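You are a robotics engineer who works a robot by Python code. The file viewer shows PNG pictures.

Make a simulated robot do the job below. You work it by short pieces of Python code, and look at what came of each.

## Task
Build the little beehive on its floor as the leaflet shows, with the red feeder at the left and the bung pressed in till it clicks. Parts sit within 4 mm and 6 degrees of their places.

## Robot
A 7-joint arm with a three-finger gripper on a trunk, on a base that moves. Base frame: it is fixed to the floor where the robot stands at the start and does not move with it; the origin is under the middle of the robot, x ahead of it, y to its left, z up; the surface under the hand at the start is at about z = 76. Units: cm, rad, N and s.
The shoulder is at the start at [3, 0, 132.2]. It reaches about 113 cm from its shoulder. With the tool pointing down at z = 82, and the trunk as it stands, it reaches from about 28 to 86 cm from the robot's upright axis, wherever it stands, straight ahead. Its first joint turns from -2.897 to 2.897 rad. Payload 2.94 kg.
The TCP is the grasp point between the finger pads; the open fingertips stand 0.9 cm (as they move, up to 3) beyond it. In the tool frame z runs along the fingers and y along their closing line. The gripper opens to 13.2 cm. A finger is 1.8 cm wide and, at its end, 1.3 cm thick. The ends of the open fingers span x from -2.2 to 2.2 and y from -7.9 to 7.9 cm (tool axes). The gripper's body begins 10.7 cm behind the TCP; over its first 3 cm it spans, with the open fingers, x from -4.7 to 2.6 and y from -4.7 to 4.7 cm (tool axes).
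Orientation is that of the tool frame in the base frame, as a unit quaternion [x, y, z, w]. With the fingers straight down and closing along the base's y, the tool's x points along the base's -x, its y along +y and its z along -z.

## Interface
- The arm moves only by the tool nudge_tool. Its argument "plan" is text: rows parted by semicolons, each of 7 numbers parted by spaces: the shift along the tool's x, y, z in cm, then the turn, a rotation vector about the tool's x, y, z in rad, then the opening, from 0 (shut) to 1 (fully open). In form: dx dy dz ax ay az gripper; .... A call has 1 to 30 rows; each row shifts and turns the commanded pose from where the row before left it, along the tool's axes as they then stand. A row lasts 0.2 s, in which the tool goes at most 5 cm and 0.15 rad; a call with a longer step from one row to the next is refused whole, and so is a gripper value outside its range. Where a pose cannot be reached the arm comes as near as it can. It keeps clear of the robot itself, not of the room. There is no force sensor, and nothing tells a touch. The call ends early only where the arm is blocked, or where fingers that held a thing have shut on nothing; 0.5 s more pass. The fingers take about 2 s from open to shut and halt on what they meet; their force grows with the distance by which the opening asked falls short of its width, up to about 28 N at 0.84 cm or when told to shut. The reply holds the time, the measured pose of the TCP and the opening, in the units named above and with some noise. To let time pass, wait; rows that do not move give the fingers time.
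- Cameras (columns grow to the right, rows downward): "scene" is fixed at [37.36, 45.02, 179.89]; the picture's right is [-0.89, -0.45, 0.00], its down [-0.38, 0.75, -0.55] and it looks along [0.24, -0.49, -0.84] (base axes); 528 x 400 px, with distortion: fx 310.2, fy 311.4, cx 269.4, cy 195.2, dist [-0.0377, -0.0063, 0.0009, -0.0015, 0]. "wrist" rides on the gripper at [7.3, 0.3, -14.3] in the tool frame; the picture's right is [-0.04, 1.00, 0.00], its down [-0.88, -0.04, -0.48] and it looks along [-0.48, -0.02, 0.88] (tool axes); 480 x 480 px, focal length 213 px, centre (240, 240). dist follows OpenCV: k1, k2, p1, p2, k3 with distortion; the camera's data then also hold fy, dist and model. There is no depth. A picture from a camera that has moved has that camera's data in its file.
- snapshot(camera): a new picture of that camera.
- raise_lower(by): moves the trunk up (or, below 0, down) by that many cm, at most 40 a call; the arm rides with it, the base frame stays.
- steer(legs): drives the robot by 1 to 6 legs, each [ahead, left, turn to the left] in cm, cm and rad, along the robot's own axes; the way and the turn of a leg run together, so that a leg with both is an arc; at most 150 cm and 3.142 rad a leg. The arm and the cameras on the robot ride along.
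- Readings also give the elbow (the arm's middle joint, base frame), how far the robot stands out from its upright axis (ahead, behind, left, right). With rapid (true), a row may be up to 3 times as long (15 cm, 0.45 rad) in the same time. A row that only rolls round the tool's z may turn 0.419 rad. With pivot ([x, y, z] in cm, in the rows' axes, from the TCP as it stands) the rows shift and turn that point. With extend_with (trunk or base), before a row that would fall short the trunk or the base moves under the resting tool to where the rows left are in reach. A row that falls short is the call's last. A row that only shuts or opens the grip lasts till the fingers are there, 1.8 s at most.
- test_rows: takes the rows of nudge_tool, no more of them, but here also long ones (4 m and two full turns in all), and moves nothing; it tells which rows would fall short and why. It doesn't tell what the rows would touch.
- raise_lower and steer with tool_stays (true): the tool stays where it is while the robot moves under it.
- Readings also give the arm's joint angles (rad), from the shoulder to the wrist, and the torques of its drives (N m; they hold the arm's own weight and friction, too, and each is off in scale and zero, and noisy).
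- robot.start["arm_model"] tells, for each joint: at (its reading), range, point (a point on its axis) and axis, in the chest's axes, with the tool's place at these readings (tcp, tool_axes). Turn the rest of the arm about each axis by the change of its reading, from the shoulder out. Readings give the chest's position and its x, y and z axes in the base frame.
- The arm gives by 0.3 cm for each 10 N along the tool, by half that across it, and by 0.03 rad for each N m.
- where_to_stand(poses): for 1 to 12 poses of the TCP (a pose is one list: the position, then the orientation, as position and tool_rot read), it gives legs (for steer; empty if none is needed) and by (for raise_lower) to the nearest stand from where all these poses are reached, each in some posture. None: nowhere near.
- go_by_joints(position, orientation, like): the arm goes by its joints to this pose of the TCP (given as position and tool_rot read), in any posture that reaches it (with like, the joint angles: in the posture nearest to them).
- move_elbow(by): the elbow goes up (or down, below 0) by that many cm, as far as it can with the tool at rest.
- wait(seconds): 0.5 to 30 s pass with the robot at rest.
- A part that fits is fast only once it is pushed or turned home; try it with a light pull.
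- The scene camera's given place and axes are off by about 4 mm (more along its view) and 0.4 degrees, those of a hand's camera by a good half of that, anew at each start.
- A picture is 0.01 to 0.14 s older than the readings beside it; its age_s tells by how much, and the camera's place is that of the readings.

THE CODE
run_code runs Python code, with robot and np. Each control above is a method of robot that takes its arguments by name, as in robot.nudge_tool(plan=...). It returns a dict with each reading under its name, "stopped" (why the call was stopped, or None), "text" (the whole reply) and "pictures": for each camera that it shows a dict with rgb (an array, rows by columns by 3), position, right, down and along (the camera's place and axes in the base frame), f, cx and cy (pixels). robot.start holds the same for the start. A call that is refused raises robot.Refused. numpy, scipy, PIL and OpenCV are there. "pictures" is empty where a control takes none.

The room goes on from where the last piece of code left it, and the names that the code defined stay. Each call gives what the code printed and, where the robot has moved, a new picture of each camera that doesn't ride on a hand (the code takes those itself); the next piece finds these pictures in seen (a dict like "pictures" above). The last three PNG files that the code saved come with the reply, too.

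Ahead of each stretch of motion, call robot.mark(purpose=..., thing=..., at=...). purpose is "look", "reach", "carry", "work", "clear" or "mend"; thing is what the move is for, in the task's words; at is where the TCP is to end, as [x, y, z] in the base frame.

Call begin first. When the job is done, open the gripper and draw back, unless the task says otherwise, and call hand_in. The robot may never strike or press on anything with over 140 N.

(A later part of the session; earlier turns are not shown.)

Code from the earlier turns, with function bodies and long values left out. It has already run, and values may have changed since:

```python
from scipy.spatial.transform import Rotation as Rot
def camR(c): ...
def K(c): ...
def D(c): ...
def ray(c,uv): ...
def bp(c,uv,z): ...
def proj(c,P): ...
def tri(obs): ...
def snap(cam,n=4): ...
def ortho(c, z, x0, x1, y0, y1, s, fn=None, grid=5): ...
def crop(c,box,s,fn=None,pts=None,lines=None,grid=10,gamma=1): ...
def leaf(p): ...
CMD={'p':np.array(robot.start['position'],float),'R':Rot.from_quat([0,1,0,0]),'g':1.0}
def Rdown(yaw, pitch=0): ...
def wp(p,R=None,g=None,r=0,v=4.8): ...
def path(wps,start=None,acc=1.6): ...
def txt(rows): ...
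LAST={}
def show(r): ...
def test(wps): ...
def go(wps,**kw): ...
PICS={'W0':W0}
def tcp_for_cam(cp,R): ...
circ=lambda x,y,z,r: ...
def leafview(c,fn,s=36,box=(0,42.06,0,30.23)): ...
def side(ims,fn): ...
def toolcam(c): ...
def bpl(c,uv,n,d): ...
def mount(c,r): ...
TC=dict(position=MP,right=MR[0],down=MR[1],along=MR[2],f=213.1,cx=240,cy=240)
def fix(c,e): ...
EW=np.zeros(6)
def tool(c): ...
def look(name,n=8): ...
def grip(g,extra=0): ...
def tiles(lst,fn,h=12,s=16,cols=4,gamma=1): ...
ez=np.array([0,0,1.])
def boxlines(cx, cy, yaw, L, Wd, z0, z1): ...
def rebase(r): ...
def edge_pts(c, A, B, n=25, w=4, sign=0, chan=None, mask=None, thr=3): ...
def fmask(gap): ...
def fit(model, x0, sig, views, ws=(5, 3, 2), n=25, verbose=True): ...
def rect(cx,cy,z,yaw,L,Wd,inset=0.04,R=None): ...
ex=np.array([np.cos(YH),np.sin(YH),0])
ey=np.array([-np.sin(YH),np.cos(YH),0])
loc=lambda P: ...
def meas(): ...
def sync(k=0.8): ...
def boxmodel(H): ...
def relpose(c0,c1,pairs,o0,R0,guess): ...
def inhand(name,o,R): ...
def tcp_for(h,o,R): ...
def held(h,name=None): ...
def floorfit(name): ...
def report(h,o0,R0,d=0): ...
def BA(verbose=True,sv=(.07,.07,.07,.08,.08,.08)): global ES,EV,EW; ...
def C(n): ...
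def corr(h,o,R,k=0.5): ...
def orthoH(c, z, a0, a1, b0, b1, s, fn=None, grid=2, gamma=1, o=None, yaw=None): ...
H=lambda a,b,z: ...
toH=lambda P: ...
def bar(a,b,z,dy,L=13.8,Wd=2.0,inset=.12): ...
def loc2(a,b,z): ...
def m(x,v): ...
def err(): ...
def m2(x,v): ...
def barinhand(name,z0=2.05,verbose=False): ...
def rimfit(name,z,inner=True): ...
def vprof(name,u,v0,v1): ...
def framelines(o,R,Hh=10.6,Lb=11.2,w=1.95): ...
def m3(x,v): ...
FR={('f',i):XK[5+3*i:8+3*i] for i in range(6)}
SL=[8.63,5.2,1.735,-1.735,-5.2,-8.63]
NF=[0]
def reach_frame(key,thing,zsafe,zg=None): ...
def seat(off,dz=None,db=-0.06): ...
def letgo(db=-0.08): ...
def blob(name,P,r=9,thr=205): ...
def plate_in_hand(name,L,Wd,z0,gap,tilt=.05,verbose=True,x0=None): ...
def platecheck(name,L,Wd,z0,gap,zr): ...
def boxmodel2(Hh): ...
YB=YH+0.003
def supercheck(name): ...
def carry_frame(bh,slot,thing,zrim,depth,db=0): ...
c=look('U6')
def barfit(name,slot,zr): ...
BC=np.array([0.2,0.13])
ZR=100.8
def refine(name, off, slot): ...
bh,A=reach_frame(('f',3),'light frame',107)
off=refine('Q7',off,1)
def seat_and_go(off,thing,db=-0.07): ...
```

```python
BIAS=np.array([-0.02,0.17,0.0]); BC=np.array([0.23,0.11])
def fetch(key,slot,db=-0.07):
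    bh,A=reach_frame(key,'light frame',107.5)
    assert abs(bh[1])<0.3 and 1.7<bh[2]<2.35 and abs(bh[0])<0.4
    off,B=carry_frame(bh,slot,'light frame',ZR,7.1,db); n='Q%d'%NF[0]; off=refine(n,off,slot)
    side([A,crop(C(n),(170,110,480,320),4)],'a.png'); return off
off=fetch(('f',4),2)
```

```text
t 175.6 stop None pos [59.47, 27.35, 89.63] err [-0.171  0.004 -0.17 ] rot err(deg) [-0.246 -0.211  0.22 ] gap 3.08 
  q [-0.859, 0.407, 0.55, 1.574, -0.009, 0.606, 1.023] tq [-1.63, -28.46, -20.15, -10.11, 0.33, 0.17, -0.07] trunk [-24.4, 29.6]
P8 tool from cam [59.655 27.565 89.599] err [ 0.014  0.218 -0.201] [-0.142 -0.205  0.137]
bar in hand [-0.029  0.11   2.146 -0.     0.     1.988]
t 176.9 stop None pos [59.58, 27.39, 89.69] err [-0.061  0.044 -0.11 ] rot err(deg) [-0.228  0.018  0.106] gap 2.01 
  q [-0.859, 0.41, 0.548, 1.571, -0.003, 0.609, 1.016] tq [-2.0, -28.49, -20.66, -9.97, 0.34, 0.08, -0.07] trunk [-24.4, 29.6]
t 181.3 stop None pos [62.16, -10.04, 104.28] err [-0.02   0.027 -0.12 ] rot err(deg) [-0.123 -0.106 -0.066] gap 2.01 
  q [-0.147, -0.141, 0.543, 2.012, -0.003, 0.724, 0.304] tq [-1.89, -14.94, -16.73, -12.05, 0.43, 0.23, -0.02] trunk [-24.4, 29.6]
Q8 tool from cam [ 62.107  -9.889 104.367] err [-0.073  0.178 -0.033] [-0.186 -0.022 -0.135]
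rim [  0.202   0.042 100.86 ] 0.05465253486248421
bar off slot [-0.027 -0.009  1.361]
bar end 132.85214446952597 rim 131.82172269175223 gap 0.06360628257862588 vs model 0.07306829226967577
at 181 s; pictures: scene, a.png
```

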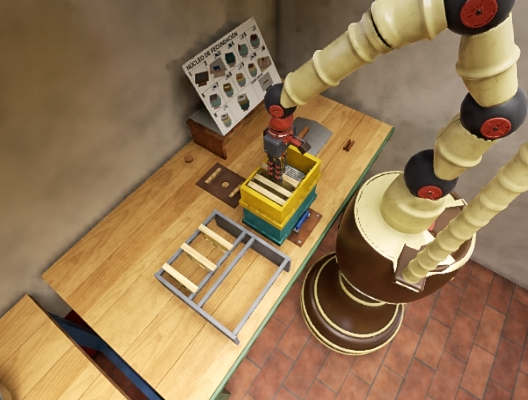

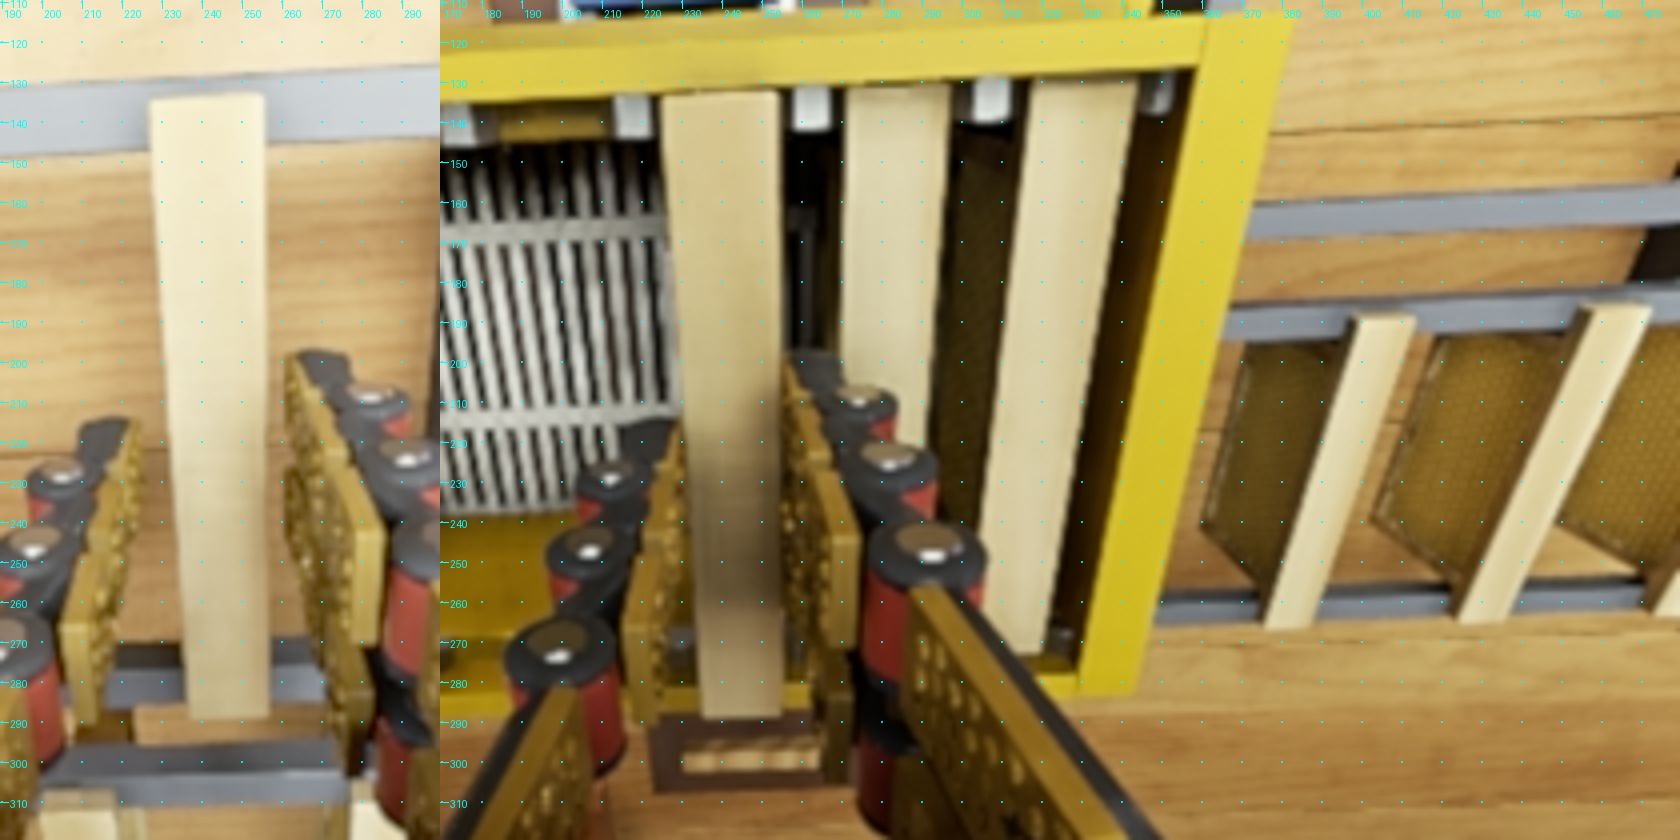

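```python
seat_and_go(off-[0.03,0,0],'light frame',-0.06); barfit('U8',2,ZR)
```

```text
t 182.3 stop None pos [62.11, -9.99, 102.34] err [-0.127  0.138 -0.039] rot err(deg) [-0.114  0.009 -0.066] gap 2.01 
  q [-0.147, -0.117, 0.567, 2.011, -0.003, 0.677, 0.304] tq [-1.36, -16.23, -17.29, -10.98, 0.45, 0.27, -0.05] trunk [-24.4, 29.6]
R8 tool from cam [ 62.103  -9.907 102.312] err [-0.134  0.221 -0.067] [-0.132  0.087  0.012]
far end 288.88 288.87 z err -0.052807224876715964
t 183.4 stop None pos [62.09, -10.04, 102.29] err [-0.132  0.187 -0.089] rot err(deg) [-0.229  0.018  0.048] gap 2.47 
  q [-0.145, -0.101, 0.546, 2.023, -0.003, 0.672, 0.302] tq [-1.73, -16.2, -16.29, -10.39, 0.45, 0.18, -0.03] trunk [-24.4, 29.6]
U8 tool from cam [ 62.091  -9.948 102.256] err [-0.131  0.279 -0.123] [-0.155  0.141  0.05 ]
rim [  0.113   0.058 100.768] 0.23582941887662479
bar rel slot [-0.067 -0.066 -0.628] 0.14742958374010515
at 183 s; pictures: scene, b.png
```

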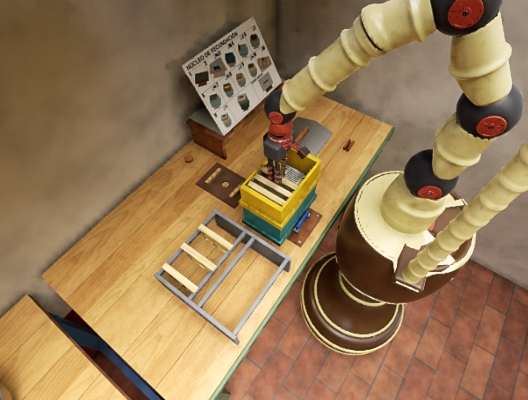

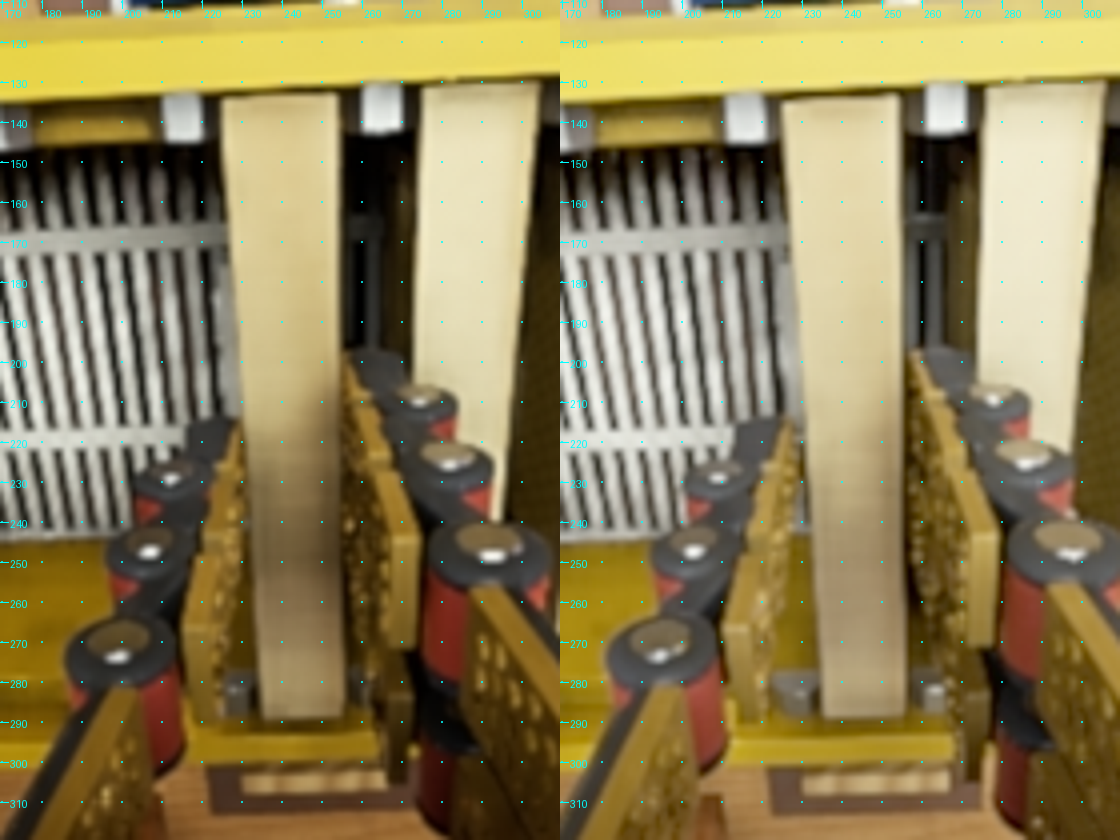

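```python
BIAS=np.array([-0.07,0.16,0.0]); BC=np.array([0.22,0.07])
off=fetch(('b',1),3,-0.06)
```

```text
t 186.9 stop None pos [74.43, 12.75, 89.75] err [-0.15   0.358 -0.05 ] rot err(deg) [-0.228  0.018  0.106] gap 2.97 
  q [-0.499, 0.454, 0.531, 1.508, -0.003, 0.644, 0.656] tq [-1.7, -29.52, -21.11, -10.41, 0.33, 0.12, -0.02] trunk [-24.4, 29.6]
P9 tool from cam [74.495 12.741 89.835] err [-0.085  0.35   0.035] [-0.182 -0.006  0.112]
bar in hand [-0.059 -0.162  2.284 -0.     0.     1.997]
t 188.5 stop None pos [74.62, 12.73, 89.79] err [ 0.04   0.338 -0.01 ] rot err(deg) [-0.22   0.132  0.106] gap 2.0 
  q [-0.499, 0.456, 0.527, 1.506, -0.005, 0.649, 0.658] tq [-1.81, -29.64, -21.17, -10.49, 0.33, 0.25, 0.02] trunk [-24.4, 29.6]
t 192.5 stop None pos [61.57, -13.39, 104.14] err [-0.086  0.12  -0.26 ] rot err(deg) [-0.334  0.141  0.048] gap 2.0 
  q [-0.063, -0.159, 0.552, 2.026, -0.005, 0.721, 0.223] tq [-2.25, -15.07, -17.28, -11.24, 0.36, 0.19, 0.03] trunk [-24.4, 29.6]
Q9 tool from cam [ 61.761 -13.418 104.241] err [ 0.105  0.092 -0.159] [-0.265  0.123 -0.128]
rim [  0.316  -0.027 100.812] 0.11267017524176655
bar off slot [ 0.086 -0.014  1.145]
bar end 133.72836984775344 rim 130.6133344244637 gap 0.1922861372401083 vs model 0.1861928297326335
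at 193 s; pictures: scene, a.png
```

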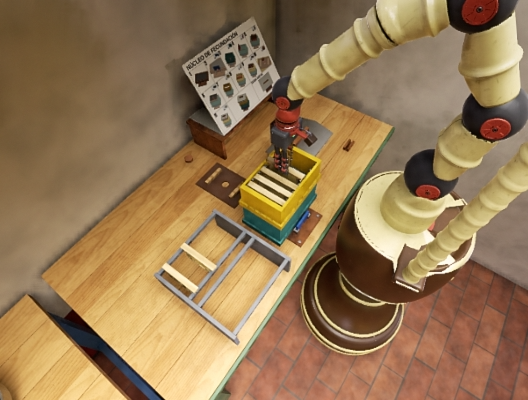

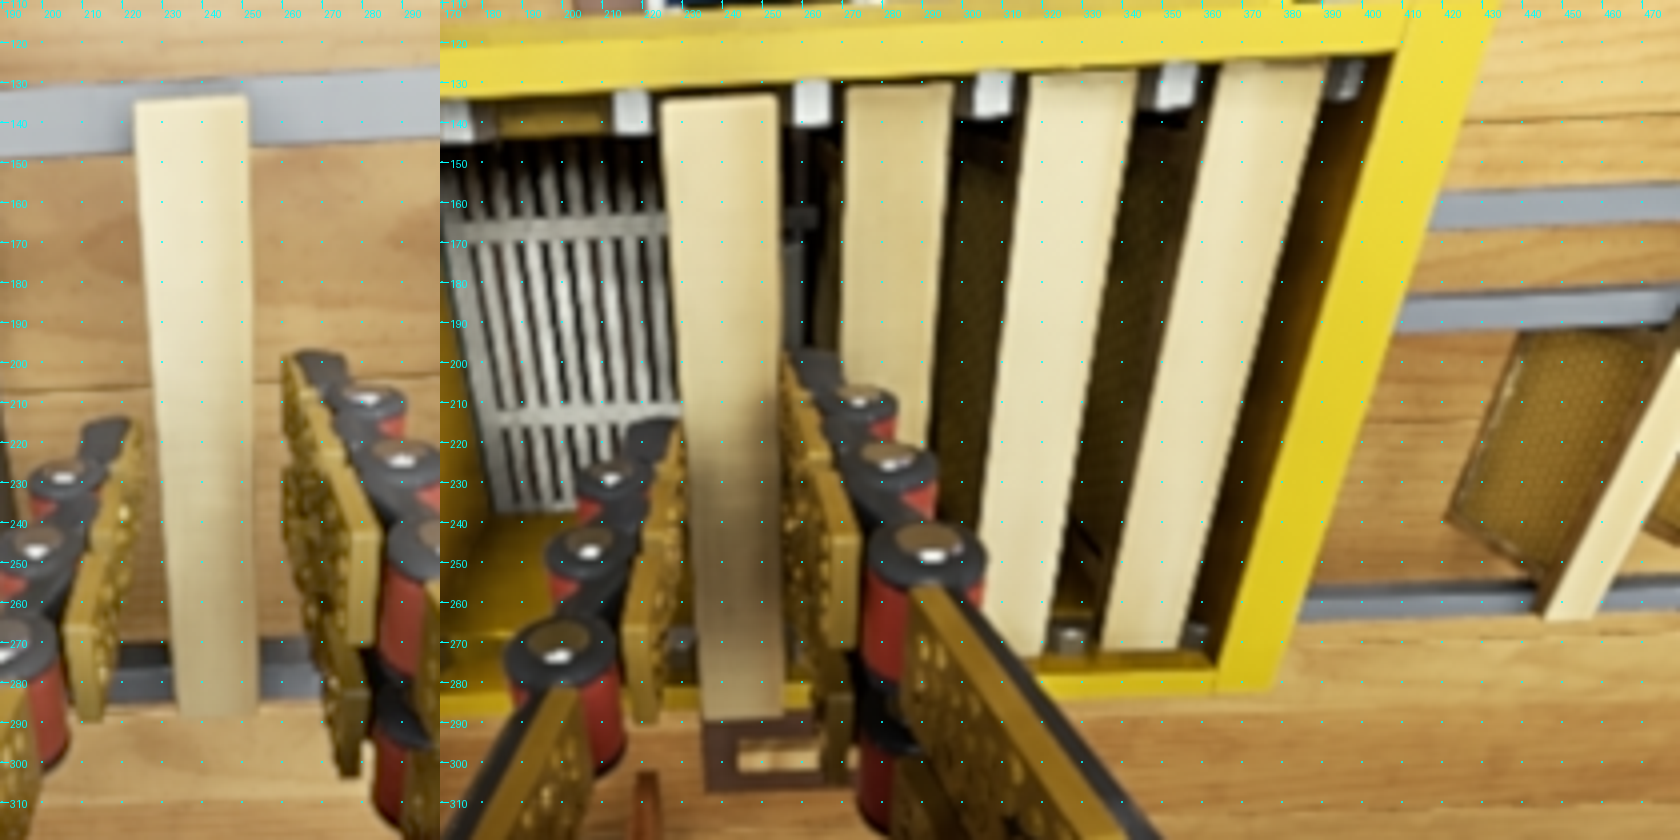

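```python
seat_and_go(off+[-0.015,0,0.07],'light frame',-0.06); barfit('U9',3,ZR)
```

```text
t 193.5 stop None pos [61.67, -13.41, 102.56] err [0.098 0.133 0.035] rot err(deg) [-0.088  0.352 -0.066] gap 2.0 
  q [-0.063, -0.138, 0.571, 2.025, -0.002, 0.688, 0.218] tq [-1.4, -15.29, -16.59, -10.39, 0.19, -0.16, 0.01] trunk [-24.4, 29.6]
R9 tool from cam [ 61.659 -13.181 102.514] err [ 0.086  0.362 -0.011] [-0.058  0.542 -0.007]
far end 289.34 291.48 z err 0.012292306304601652
t 194.7 stop None pos [61.57, -13.55, 102.33] err [ 0.013  0.092 -0.195] rot err(deg) [-0.018 -0.229  0.391] gap 2.43 
  q [-0.058, -0.143, 0.576, 2.032, 0.002, 0.67, 0.204] tq [-1.15, -15.25, -16.88, -10.7, 0.37, 0.17, -0.09] trunk [-24.4, 29.6]
U9 tool from cam [ 61.528 -13.415 102.363] err [-0.029  0.227 -0.162] [-0.006 -0.102  0.336]
rim [  0.177   0.064 100.734] 0.13152983716442643
bar rel slot [-0.068 -0.043 -0.674] -0.04892638771181384
at 195 s; pictures: scene, b.png
```

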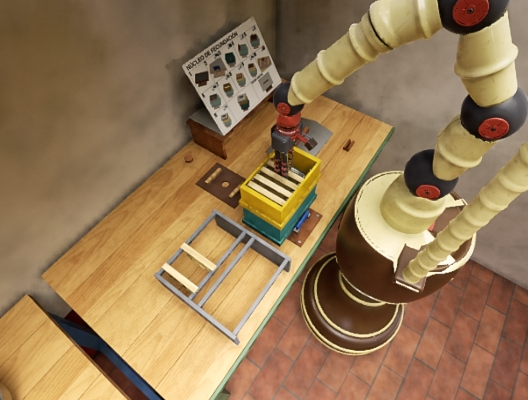

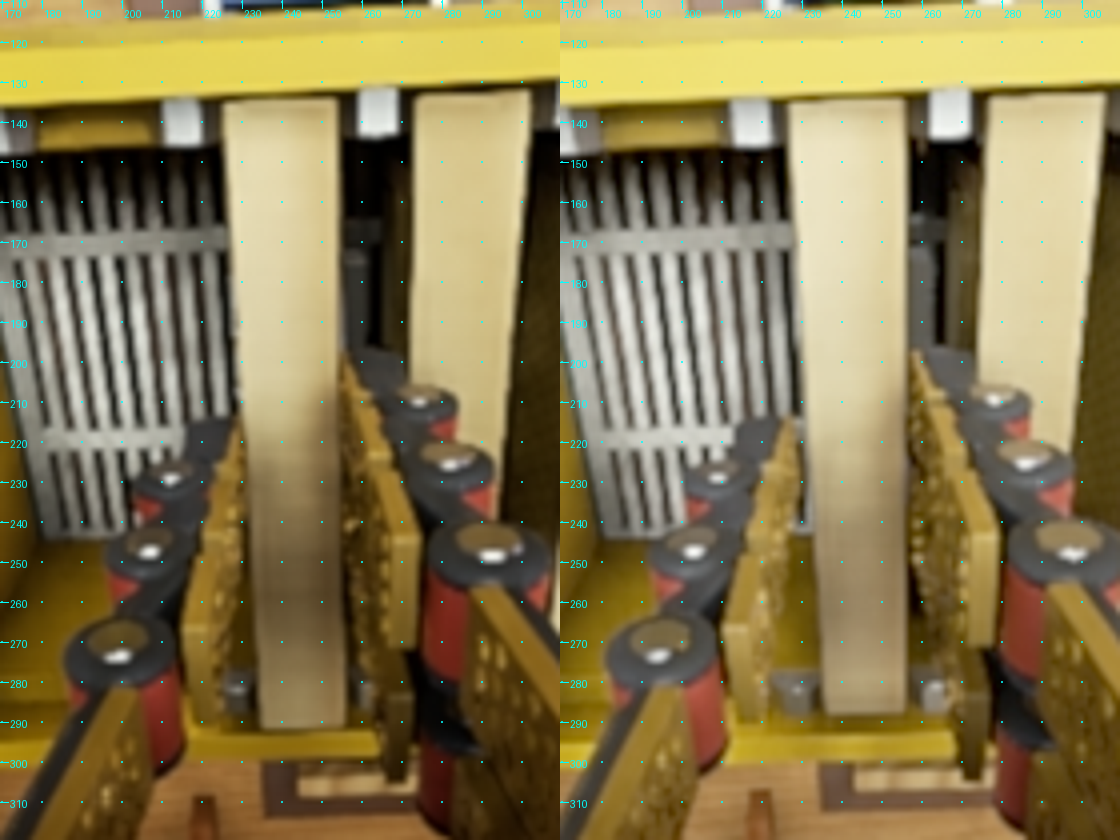

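```python
BIAS=np.array([-0.04,0.19,0.0]); ZG=89.75
off=fetch(('b',3),4,-0.06)
```

```text
t 198.6 stop None pos [75.95, 20.82, 89.66] err [ 0.051  0.156 -0.09 ] rot err(deg) [ 0.009  0.114 -0.123] gap 2.86 
  q [-0.595, 0.565, 0.49, 1.342, 0.002, 0.738, 0.752] tq [-1.97, -32.47, -21.85, -10.99, 0.27, 0.12, 0.04] trunk [-24.4, 29.6]
P10 tool from cam [76.041 20.783 89.717] err [ 0.142  0.119 -0.033] [-0.032  0.109 -0.095]
bar in hand [ 0.413 -0.045  1.967 -0.005 -0.     1.966]
Traceback (most recent call last):
  File "code81", line 3, in <module>
    off=fetch(('b',3),4,-0.06)
  File "code77", line 5, in fetch
    assert abs(bh[1])<0.3 and 1.7<bh[2]<2.35 and abs(bh[0])<0.4
           ^^^^^^^^^^^^^^^^^^^^^^^^^^^^^^^^^^^^^^^^^^^^^^^^^^^^
AssertionError
at 199 s; pictures: scene
```

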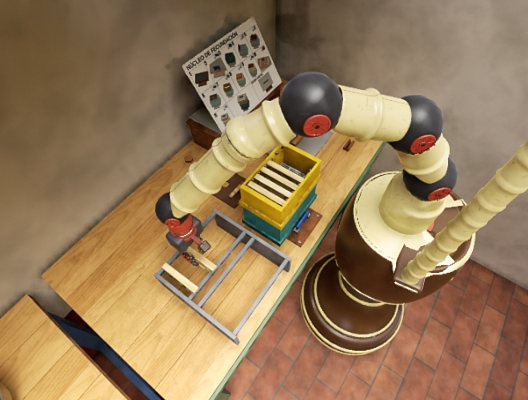

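```python
side([crop(C('P10'),(190,110,300,320),5),crop(C('P9'),(190,110,300,320),5)],'a.png')
def bar_blue(name):
    a=PICS[name]['rgb'].astype(float)[...,2]; t=fix(TC,EW)
    def edge(v0,v1,u0,u1,sg):
        g=sg*np.diff(a[v0:v1,u0:u1+1].mean(1)); i=np.argmax(g[1:-1])+1; w=np.clip(g[i-1:i+2],0,None); return v0+i+.5+(w[2]-w[0])/w.sum()
    return edge(280,296,240,250,-1)
print(bar_blue('P10'),bar_blue('P9'))
```

```text
286.703125 288.4779411764706
at 199 s; pictures: a.png
```

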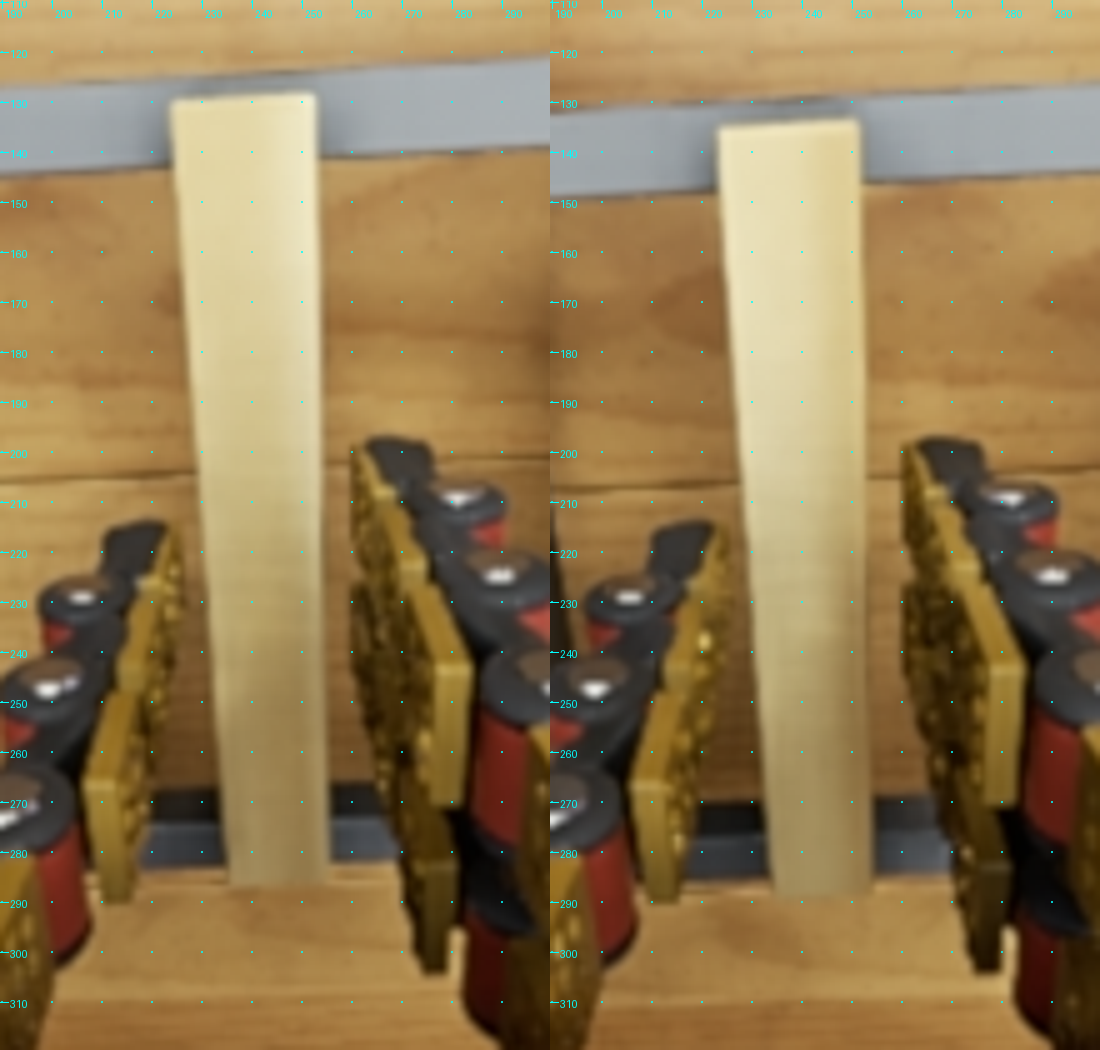

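```python
t=fix(TC,EW); print(bp(t,(238.5,128.7),2.12),bp(t,(245,286.7),2.12))
bh=np.array([0.27,0,2.12]); BIAS=np.array([0.0,0.15,0.0])
off,B=carry_frame(bh,4,'light frame',ZR,7.1,-0.06); off=refine('Q10',off,4); crop(C('Q10'),(140,110,480,320),4.5,'a.png')
```

```text
[ 7.195 -0.048  2.12 ] [-6.608 -0.052  2.12 ]
t 200.1 stop None pos [75.93, 20.85, 89.65] err [ 0.031  0.186 -0.1  ] rot err(deg) [-0.105  0.123 -0.123] gap 2.02 
  q [-0.597, 0.567, 0.489, 1.34, 0.0, 0.742, 0.754] tq [-1.67, -32.4, -22.41, -11.16, 0.45, 0.22, -0.03] trunk [-24.4, 29.6]
t 204.6 stop None pos [61.35, -16.7, 104.31] err [-0.033  0.276 -0.09 ] rot err(deg) [-0.106  0.123  0.277] gap 2.02 
  q [0.023, -0.182, 0.576, 2.018, 0.0, 0.728, 0.127] tq [-1.84, -13.87, -16.56, -11.87, 0.38, 0.19, 0.01] trunk [-24.4, 29.6]
Q10 tool from cam [ 61.339 -16.66  104.365] err [-0.044  0.315 -0.035] [-0.039  0.129  0.278]
rim [  0.148   0.012 100.837] 0.2028694510745225
bar off slot [-0.005  0.15   1.408]
bar end 129.25311355311356 rim 126.94518757612846 gap 0.14246456648056194 vs model 0.09534955762406902
at 205 s; pictures: scene, a.png
```

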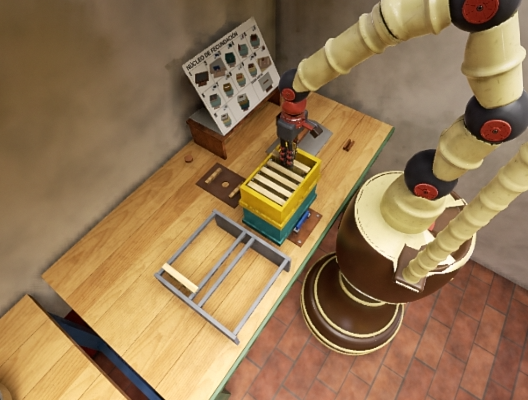

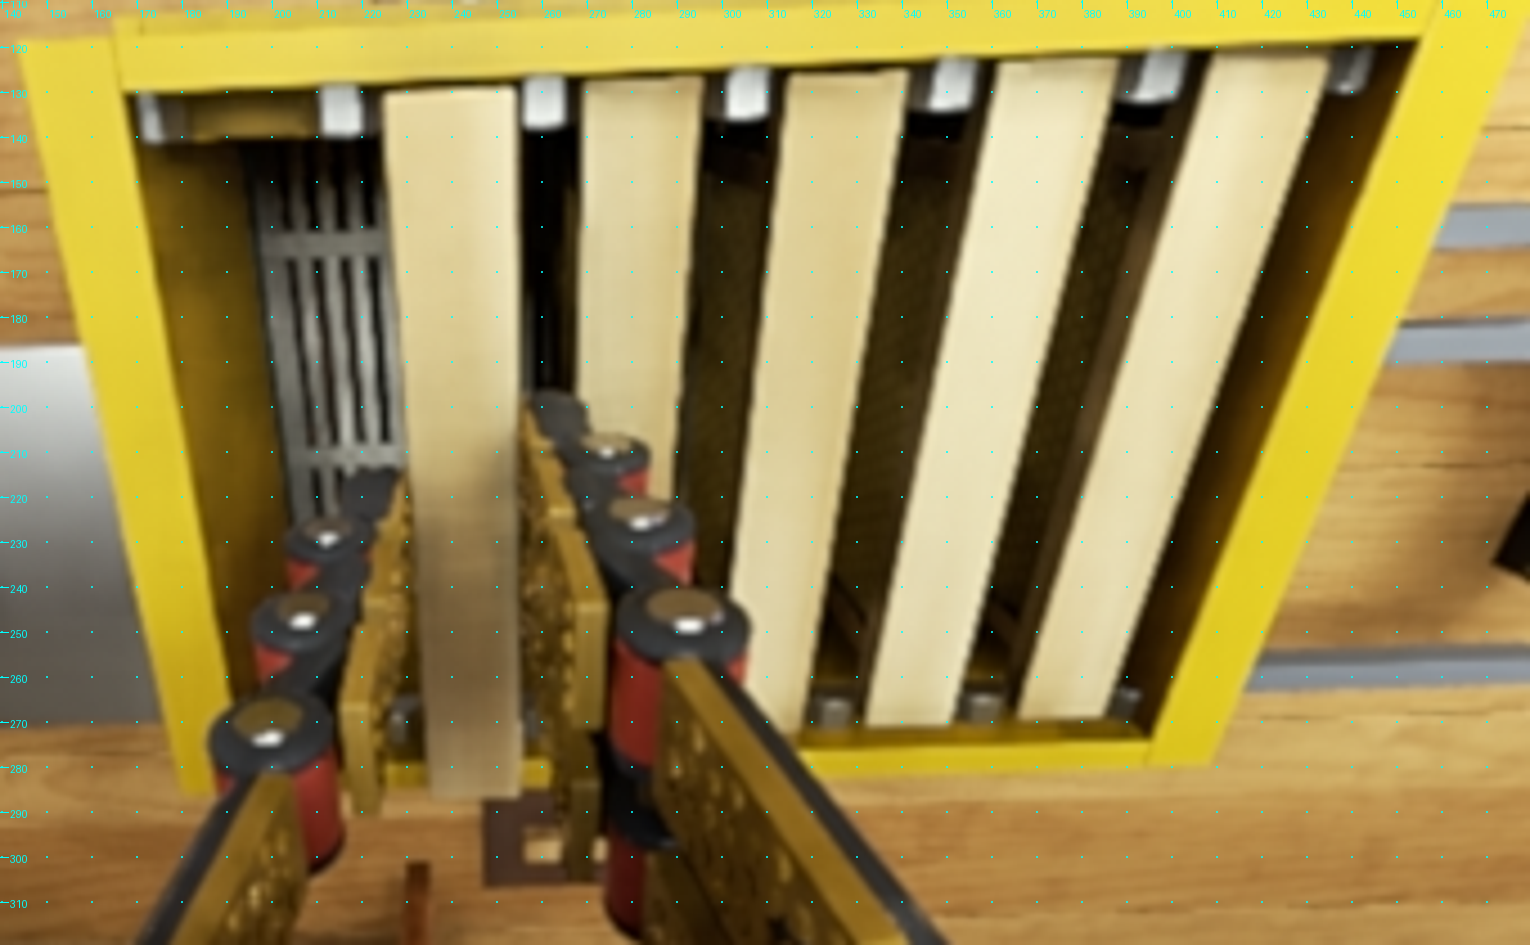

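```python
p=CMD['p']-0.02*ex+(-0.06-off[1])*ey; R=Rot.from_euler('z',-0.002)*CMD['R']
go([wp(p-ez*0.15,R,v=.4,r=.05),wp(p-ez*(off[2]+0.66),R,v=.8)]); c=look('R10'); A=crop(c,(170,110,310,320),4)
print(bar_blue('Q10'),bar_blue('R10'),err()); A.save('b.png')
assert err()[2]<0.2 and abs(bar_blue('Q10')-bar_blue('R10'))<4
robot.mark(purpose='clear',thing='light frame',at=list(CMD['p']+ez*6))
B=letgo(-0.1); side([A,B],'b.png'); barfit('U10',4,ZR)
```

```text
t 205.7 stop None pos [61.47, -16.95, 102.2] err [ 0.139  0.23  -0.132] rot err(deg) [0.035 0.457 0.048] gap 2.02 
  q [0.031, -0.155, 0.6, 2.014, 0.005, 0.688, 0.12] tq [-1.12, -14.49, -16.38, -11.1, 0.06, -0.48, 0.05] trunk [-24.4, 29.6]
R10 tool from cam [ 61.499 -16.953 102.313] err [ 0.168  0.228 -0.019] [0.024 0.45  0.011]
286.9052757793765 288.68630136986303 [ 0.154  0.229 -0.075]
t 206.9 stop None pos [61.33, -17.04, 102.17] err [ 0.015  0.239 -0.162] rot err(deg) [-0.114  0.009  0.048] gap 2.43 
  q [0.031, -0.14, 0.572, 2.04, 0.0, 0.667, 0.124] tq [-1.56, -15.0, -16.36, -10.71, 0.31, 0.32, 0.01] trunk [-24.4, 29.6]
U10 tool from cam [ 61.482 -17.037 102.152] err [ 0.166  0.242 -0.179] [-0.102  0.08  -0.011]
rim [  0.329   0.    100.729] 0.14016255575533595
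bar rel slot [-0.057 -0.083 -0.545] -0.19762405311642825
at 207 s; pictures: scene, b.png
```

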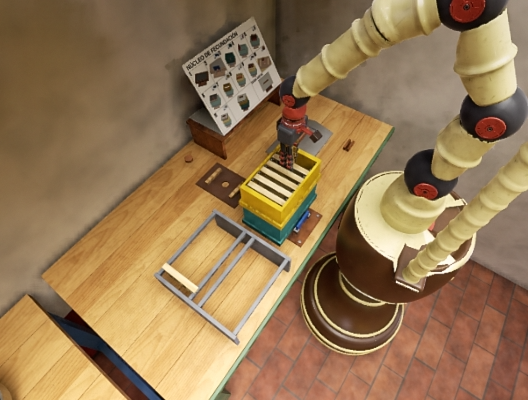

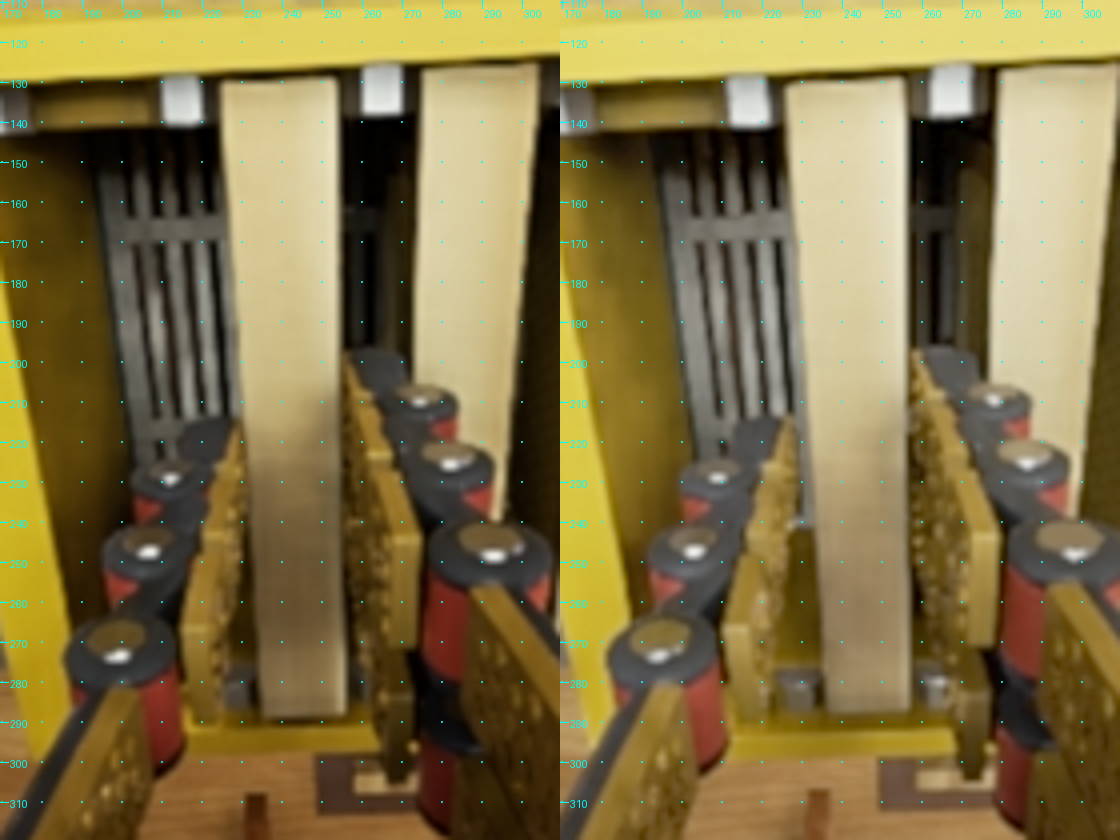

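```python
BIAS=np.array([0.05,0.2,0.0]); ZG=89.8; BC=np.array([0.22,0.03]); FR[('b',5)][0]-=0.1
bh,A=reach_frame(('b',5),'light frame',107.5)
assert abs(bh[1])<0.3 and 1.7<bh[2]<2.35 and abs(bh[0])<0.5
off,B=carry_frame(bh,5,'light frame',ZR,7.1,0.02); off=refine('Q11',off,5)
side([A,crop(C('Q11'),(170,110,480,320),4)],'a.png')
for s in(1,2,3,4): barfit('Q11',s,ZR)
```

```text
t 211.2 stop None pos [76.93, 29.18, 89.69] err [-0.046  0.222 -0.11 ] rot err(deg) [-0.123 -0.105 -0.009] gap 3.02 
  q [-0.686, 0.705, 0.414, 1.175, -0.002, 0.84, 0.843] tq [-1.52, -35.6, -23.06, -11.88, 0.35, 0.1, -0.03] trunk [-24.4, 29.6]
P11 tool from cam [76.927 29.14  89.735] err [-0.049  0.182 -0.065] [-0.045 -0.107 -0.014]
bar in hand [-0.091  0.042  2.301 -0.001 -0.     2.008]
t 212.8 stop None pos [76.95, 29.22, 89.7] err [-0.026  0.262 -0.1  ] rot err(deg) [-0.123 -0.105  0.106] gap 1.98 
  q [-0.686, 0.709, 0.412, 1.173, -0.002, 0.843, 0.845] tq [-1.46, -35.4, -22.98, -12.45, 0.29, 0.14, 0.01] trunk [-24.4, 29.6]
t 217.8 stop None pos [60.44, -20.28, 104.24] err [-0.02  0.04 -0.16] rot err(deg) [-0.114  0.009 -0.066] gap 1.98 
  q [0.115, -0.195, 0.578, 2.037, -0.002, 0.719, 0.042] tq [-1.65, -14.67, -16.86, -11.35, 0.41, 0.29, -0.1] trunk [-24.4, 29.6]
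Q11 tool from cam [ 60.544 -20.216 104.256] err [ 0.084  0.104 -0.144] [-0.04  -0.039 -0.005]
rim [  0.219   0.027 100.803] 0.3370545621697571
bar off slot [ 0.026 -0.068  1.152]
bar end 133.9935064935065 rim 132.0145854650737 gap 0.12215561903906046 vs model 0.12586994011469121
rim [  0.219   0.027 100.803] 0.3370545621697571
bar rel slot [ 0.015  0.056 -0.783] 0.2579670892289333
rim [  0.219   0.027 100.803] 0.3370545621697571
bar rel slot [-0.083 -0.55   0.184] 0.1864982635520998
rim [  0.219   0.027 100.803] 0.3370545621697571
bar rel slot [-0.082 -0.21   0.058] 0.20810748918008173
rim [  0.219   0.027 100.803] 0.3370545621697571
bar rel slot [-0.051 -0.237  0.082] 0.25515746617346846
at 218 s; pictures: scene, a.png
```

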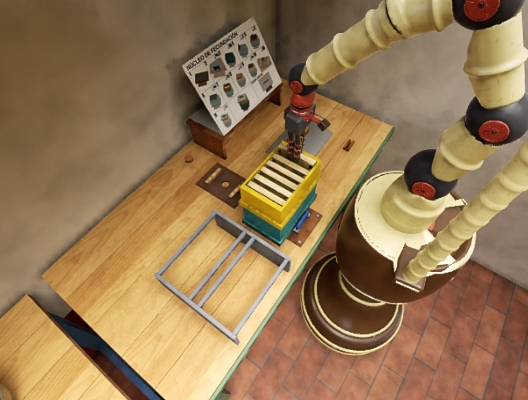

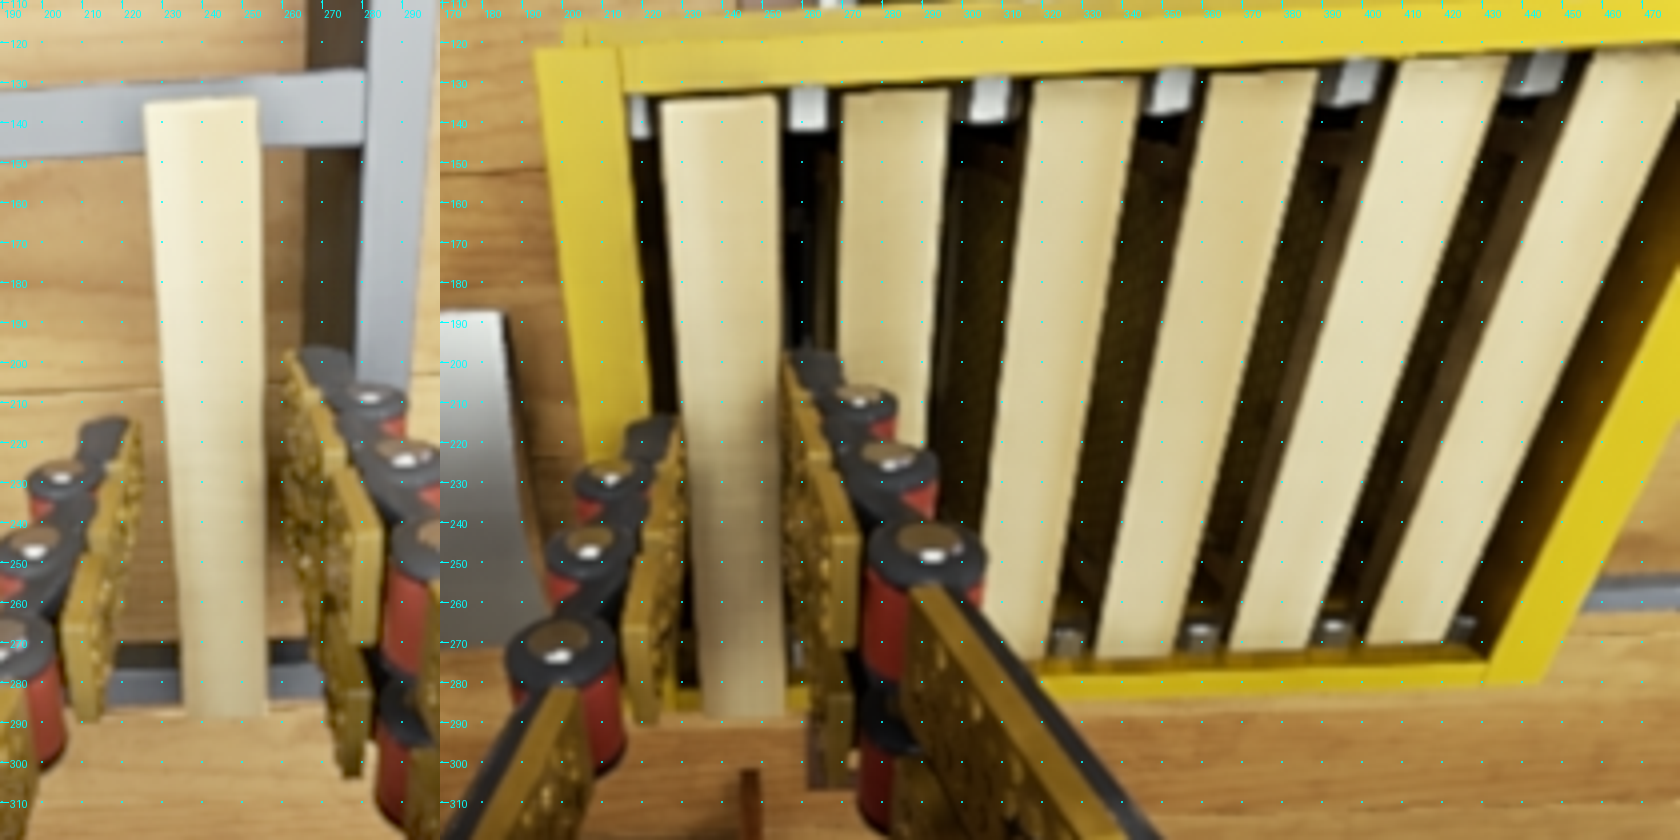

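```python
p=CMD['p']+0.0*ex+0.07*ey
go([wp(p-0.4*ez,None,v=.3)]); c=look('R11'); A=crop(c,(170,110,310,320),4); o=refine('R11',off,5)
A.save('a.png'); assert -0.08<o[0]<0.08
robot.mark(purpose='clear',thing='light frame',at=list(CMD['p']+ez*4))
grip(0.19); c=look('U11'); side([A,crop(c,(170,110,400,320),4)],'a.png'); barfit('U11',5,ZR)
xc=fit(lambda x,v:rect(*x[:6]),[87.7,-13.8,76.4,-0.15+np.pi/2,20.8,13.85],[1,1,.1,.1,.2,.2],[(C('G8'),None),(C('S'),None),(C('W0'),None),(C('Y1'),None)],ws=(4,2),verbose=False); print(xc)
side([crop(C('G8'),(345,150,480,275),7,gamma=.7,lines=boxlines(*xc[[0,1,3,4,5,2,2]])),crop(C('S'),(190,155,260,215),11,gamma=.7)],'b.png')
```

```text
t 218.6 stop None pos [60.57, -20.26, 103.8] err [ 0.099 -0.009 -0.2  ] rot err(deg) [-0.114  0.009 -0.066] gap 1.98 
  q [0.113, -0.192, 0.583, 2.035, -0.002, 0.712, 0.044] tq [-2.01, -14.18, -17.12, -11.55, 0.38, 0.32, 0.04] trunk [-24.4, 29.6]
R11 tool from cam [ 60.615 -20.215 103.82 ] err [ 0.144  0.036 -0.18 ] [-0.144  0.028 -0.104]
bar end 134.21821179919385 rim 132.12844221242213 gap 0.12899812264022983 vs model 0.12215561903906046
t 219.4 stop None pos [60.6, -20.11, 103.9] err [ 0.129  0.141 -0.1  ] rot err(deg) [-0.229  0.018  0.505] gap 2.52 
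  q [0.112, -0.19, 0.583, 2.033, -0.003, 0.714, 0.038] tq [-2.01, -14.18, -17.27, -11.53, 0.36, 0.29, 0.03] trunk [-24.4, 29.6]
U11 tool from cam [ 60.599 -20.182 103.888] err [ 0.128  0.068 -0.112] [-0.185  0.131  0.315]
rim [  0.258  -0.063 100.688] 0.18696459334720972
bar rel slot [-0.059 -0.073 -0.544] 0.26680186035548537
[ 87.774 -13.577  76.004   1.418  21.095  14.007]
at 219 s; pictures: scene, a.png, b.png
```

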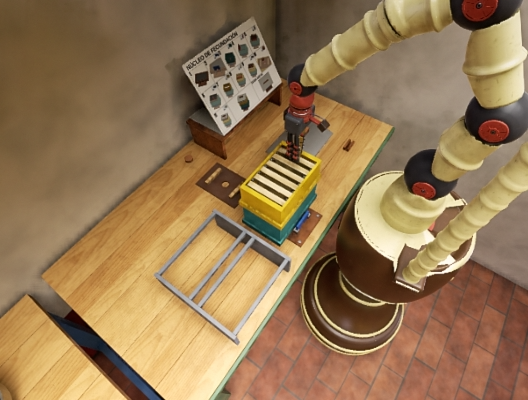

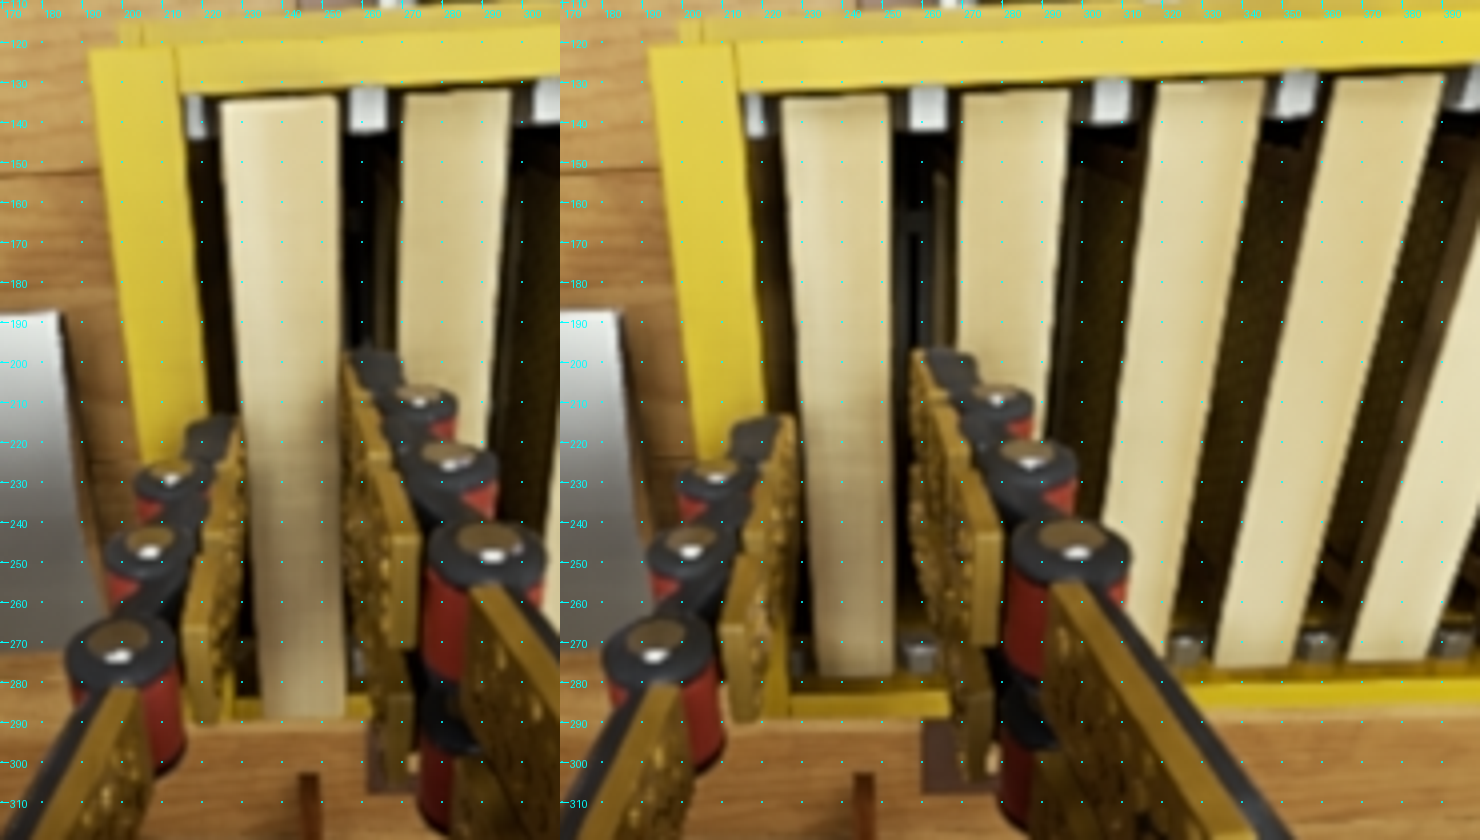

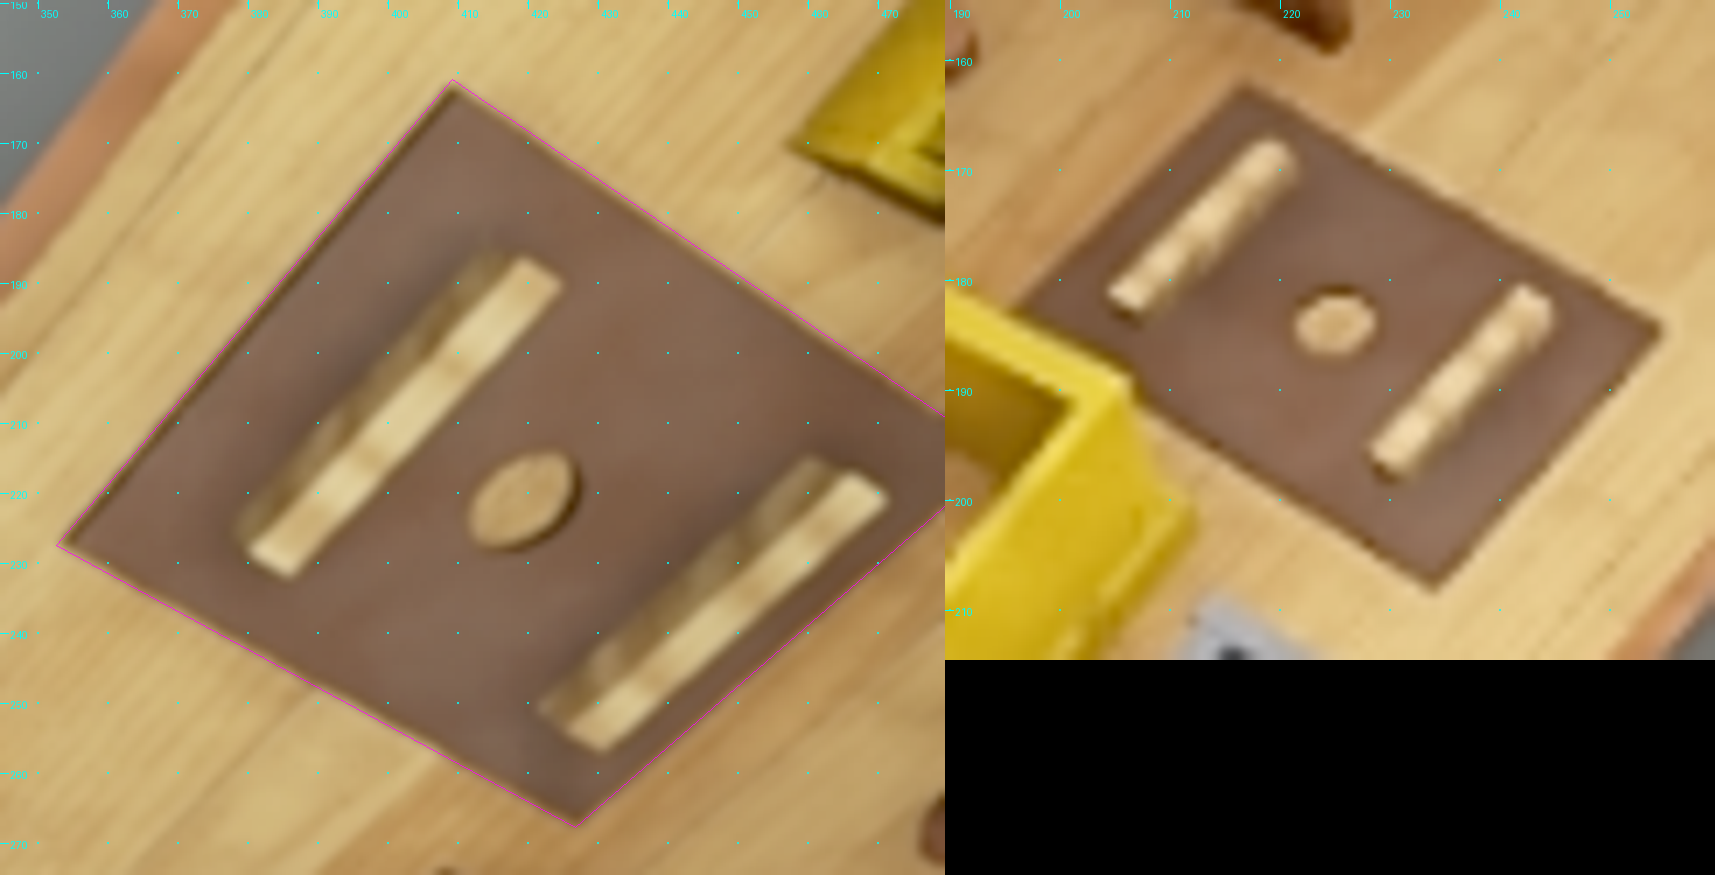

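```python
g8,cs=C('G8'),C('S')
cl=[tri([(g8,a),(cs,b)]) for a,b in[((422,188.2),(229.5,196.8)),((382.8,230.3),(243.3,181)),((468.7,218.9),(205.7,181.8)),((427.8,255.3),(219.9,167.8))]]; print(cl)
Rc=Rdown(xc[3]); p=CMD['p'].copy(); pc=(cl[0][0]+cl[1][0])/2
robot.mark(purpose='reach',thing='crown board',at=[pc[0],pc[1],79.6])
W=[wp(p+ez*1.2,None,None,v=1.5),wp([p[0],p[1],108],None,None,r=2.5),wp([pc[0],pc[1]-.1,107],Rdown(xc[3]-0.6),0.26,r=3),wp([pc[0],pc[1]-.1,86],Rc,0.26)]
test(W); go(W); c=look('C1')
xc1=fit(lambda x,v:rect(*x[:6]),[*xc[:2],76.45,xc[3],20.8,13.85],[1,1,.02,.1,.5,.5],[(c,fmask(3.4))],ws=(4,2))
crop(c,(0,0,480,400),3,'w.png',grid=20,gamma=.8,lines=boxlines(*xc1[[0,1,3,4,5,2,2]]))
```

```text
[(array([82.106, -8.16 , 77.761]), [array([-0.2, -0.3]), array([-0. , -0.1])]), (array([ 80.853, -17.167,  77.78 ]), [array([0.1, 0.3]), array([0. , 0.2])]), (array([ 94.498, -10.098,  77.689]), [array([0.1, 0.2]), array([0. , 0.1])]), (array([ 93.216, -19.012,  77.521]), [array([-0. ,  0.1]), array([0., 0.])])]
15 rows: every row is in reach
t 222.9 stop None pos [81.38, -12.31, 85.96] err [-0.1    0.454 -0.04 ] rot err(deg) [ 0.075 -0.087  0.314] gap 3.26 
  q [-0.058, 0.482, 0.6, 1.461, 0.002, 0.59, -1.365] tq [-2.47, -29.8, -20.78, -9.91, 0.22, 0.24, -0.02] trunk [-24.4, 29.6]
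C1 tool from cam [ 81.287 -12.314  85.942] err [-0.193  0.45  -0.058] [ 0.067 -0.141  0.175]
fit [ 87.616 -13.327  76.45    1.418  20.761  13.849] [(0, 0, 10, -0.0), (0, 1, 14, 0.0), (0, 2, 25, 0.0), (0, 3, 25, -0.0)]
at 223 s; pictures: scene, w.png
```

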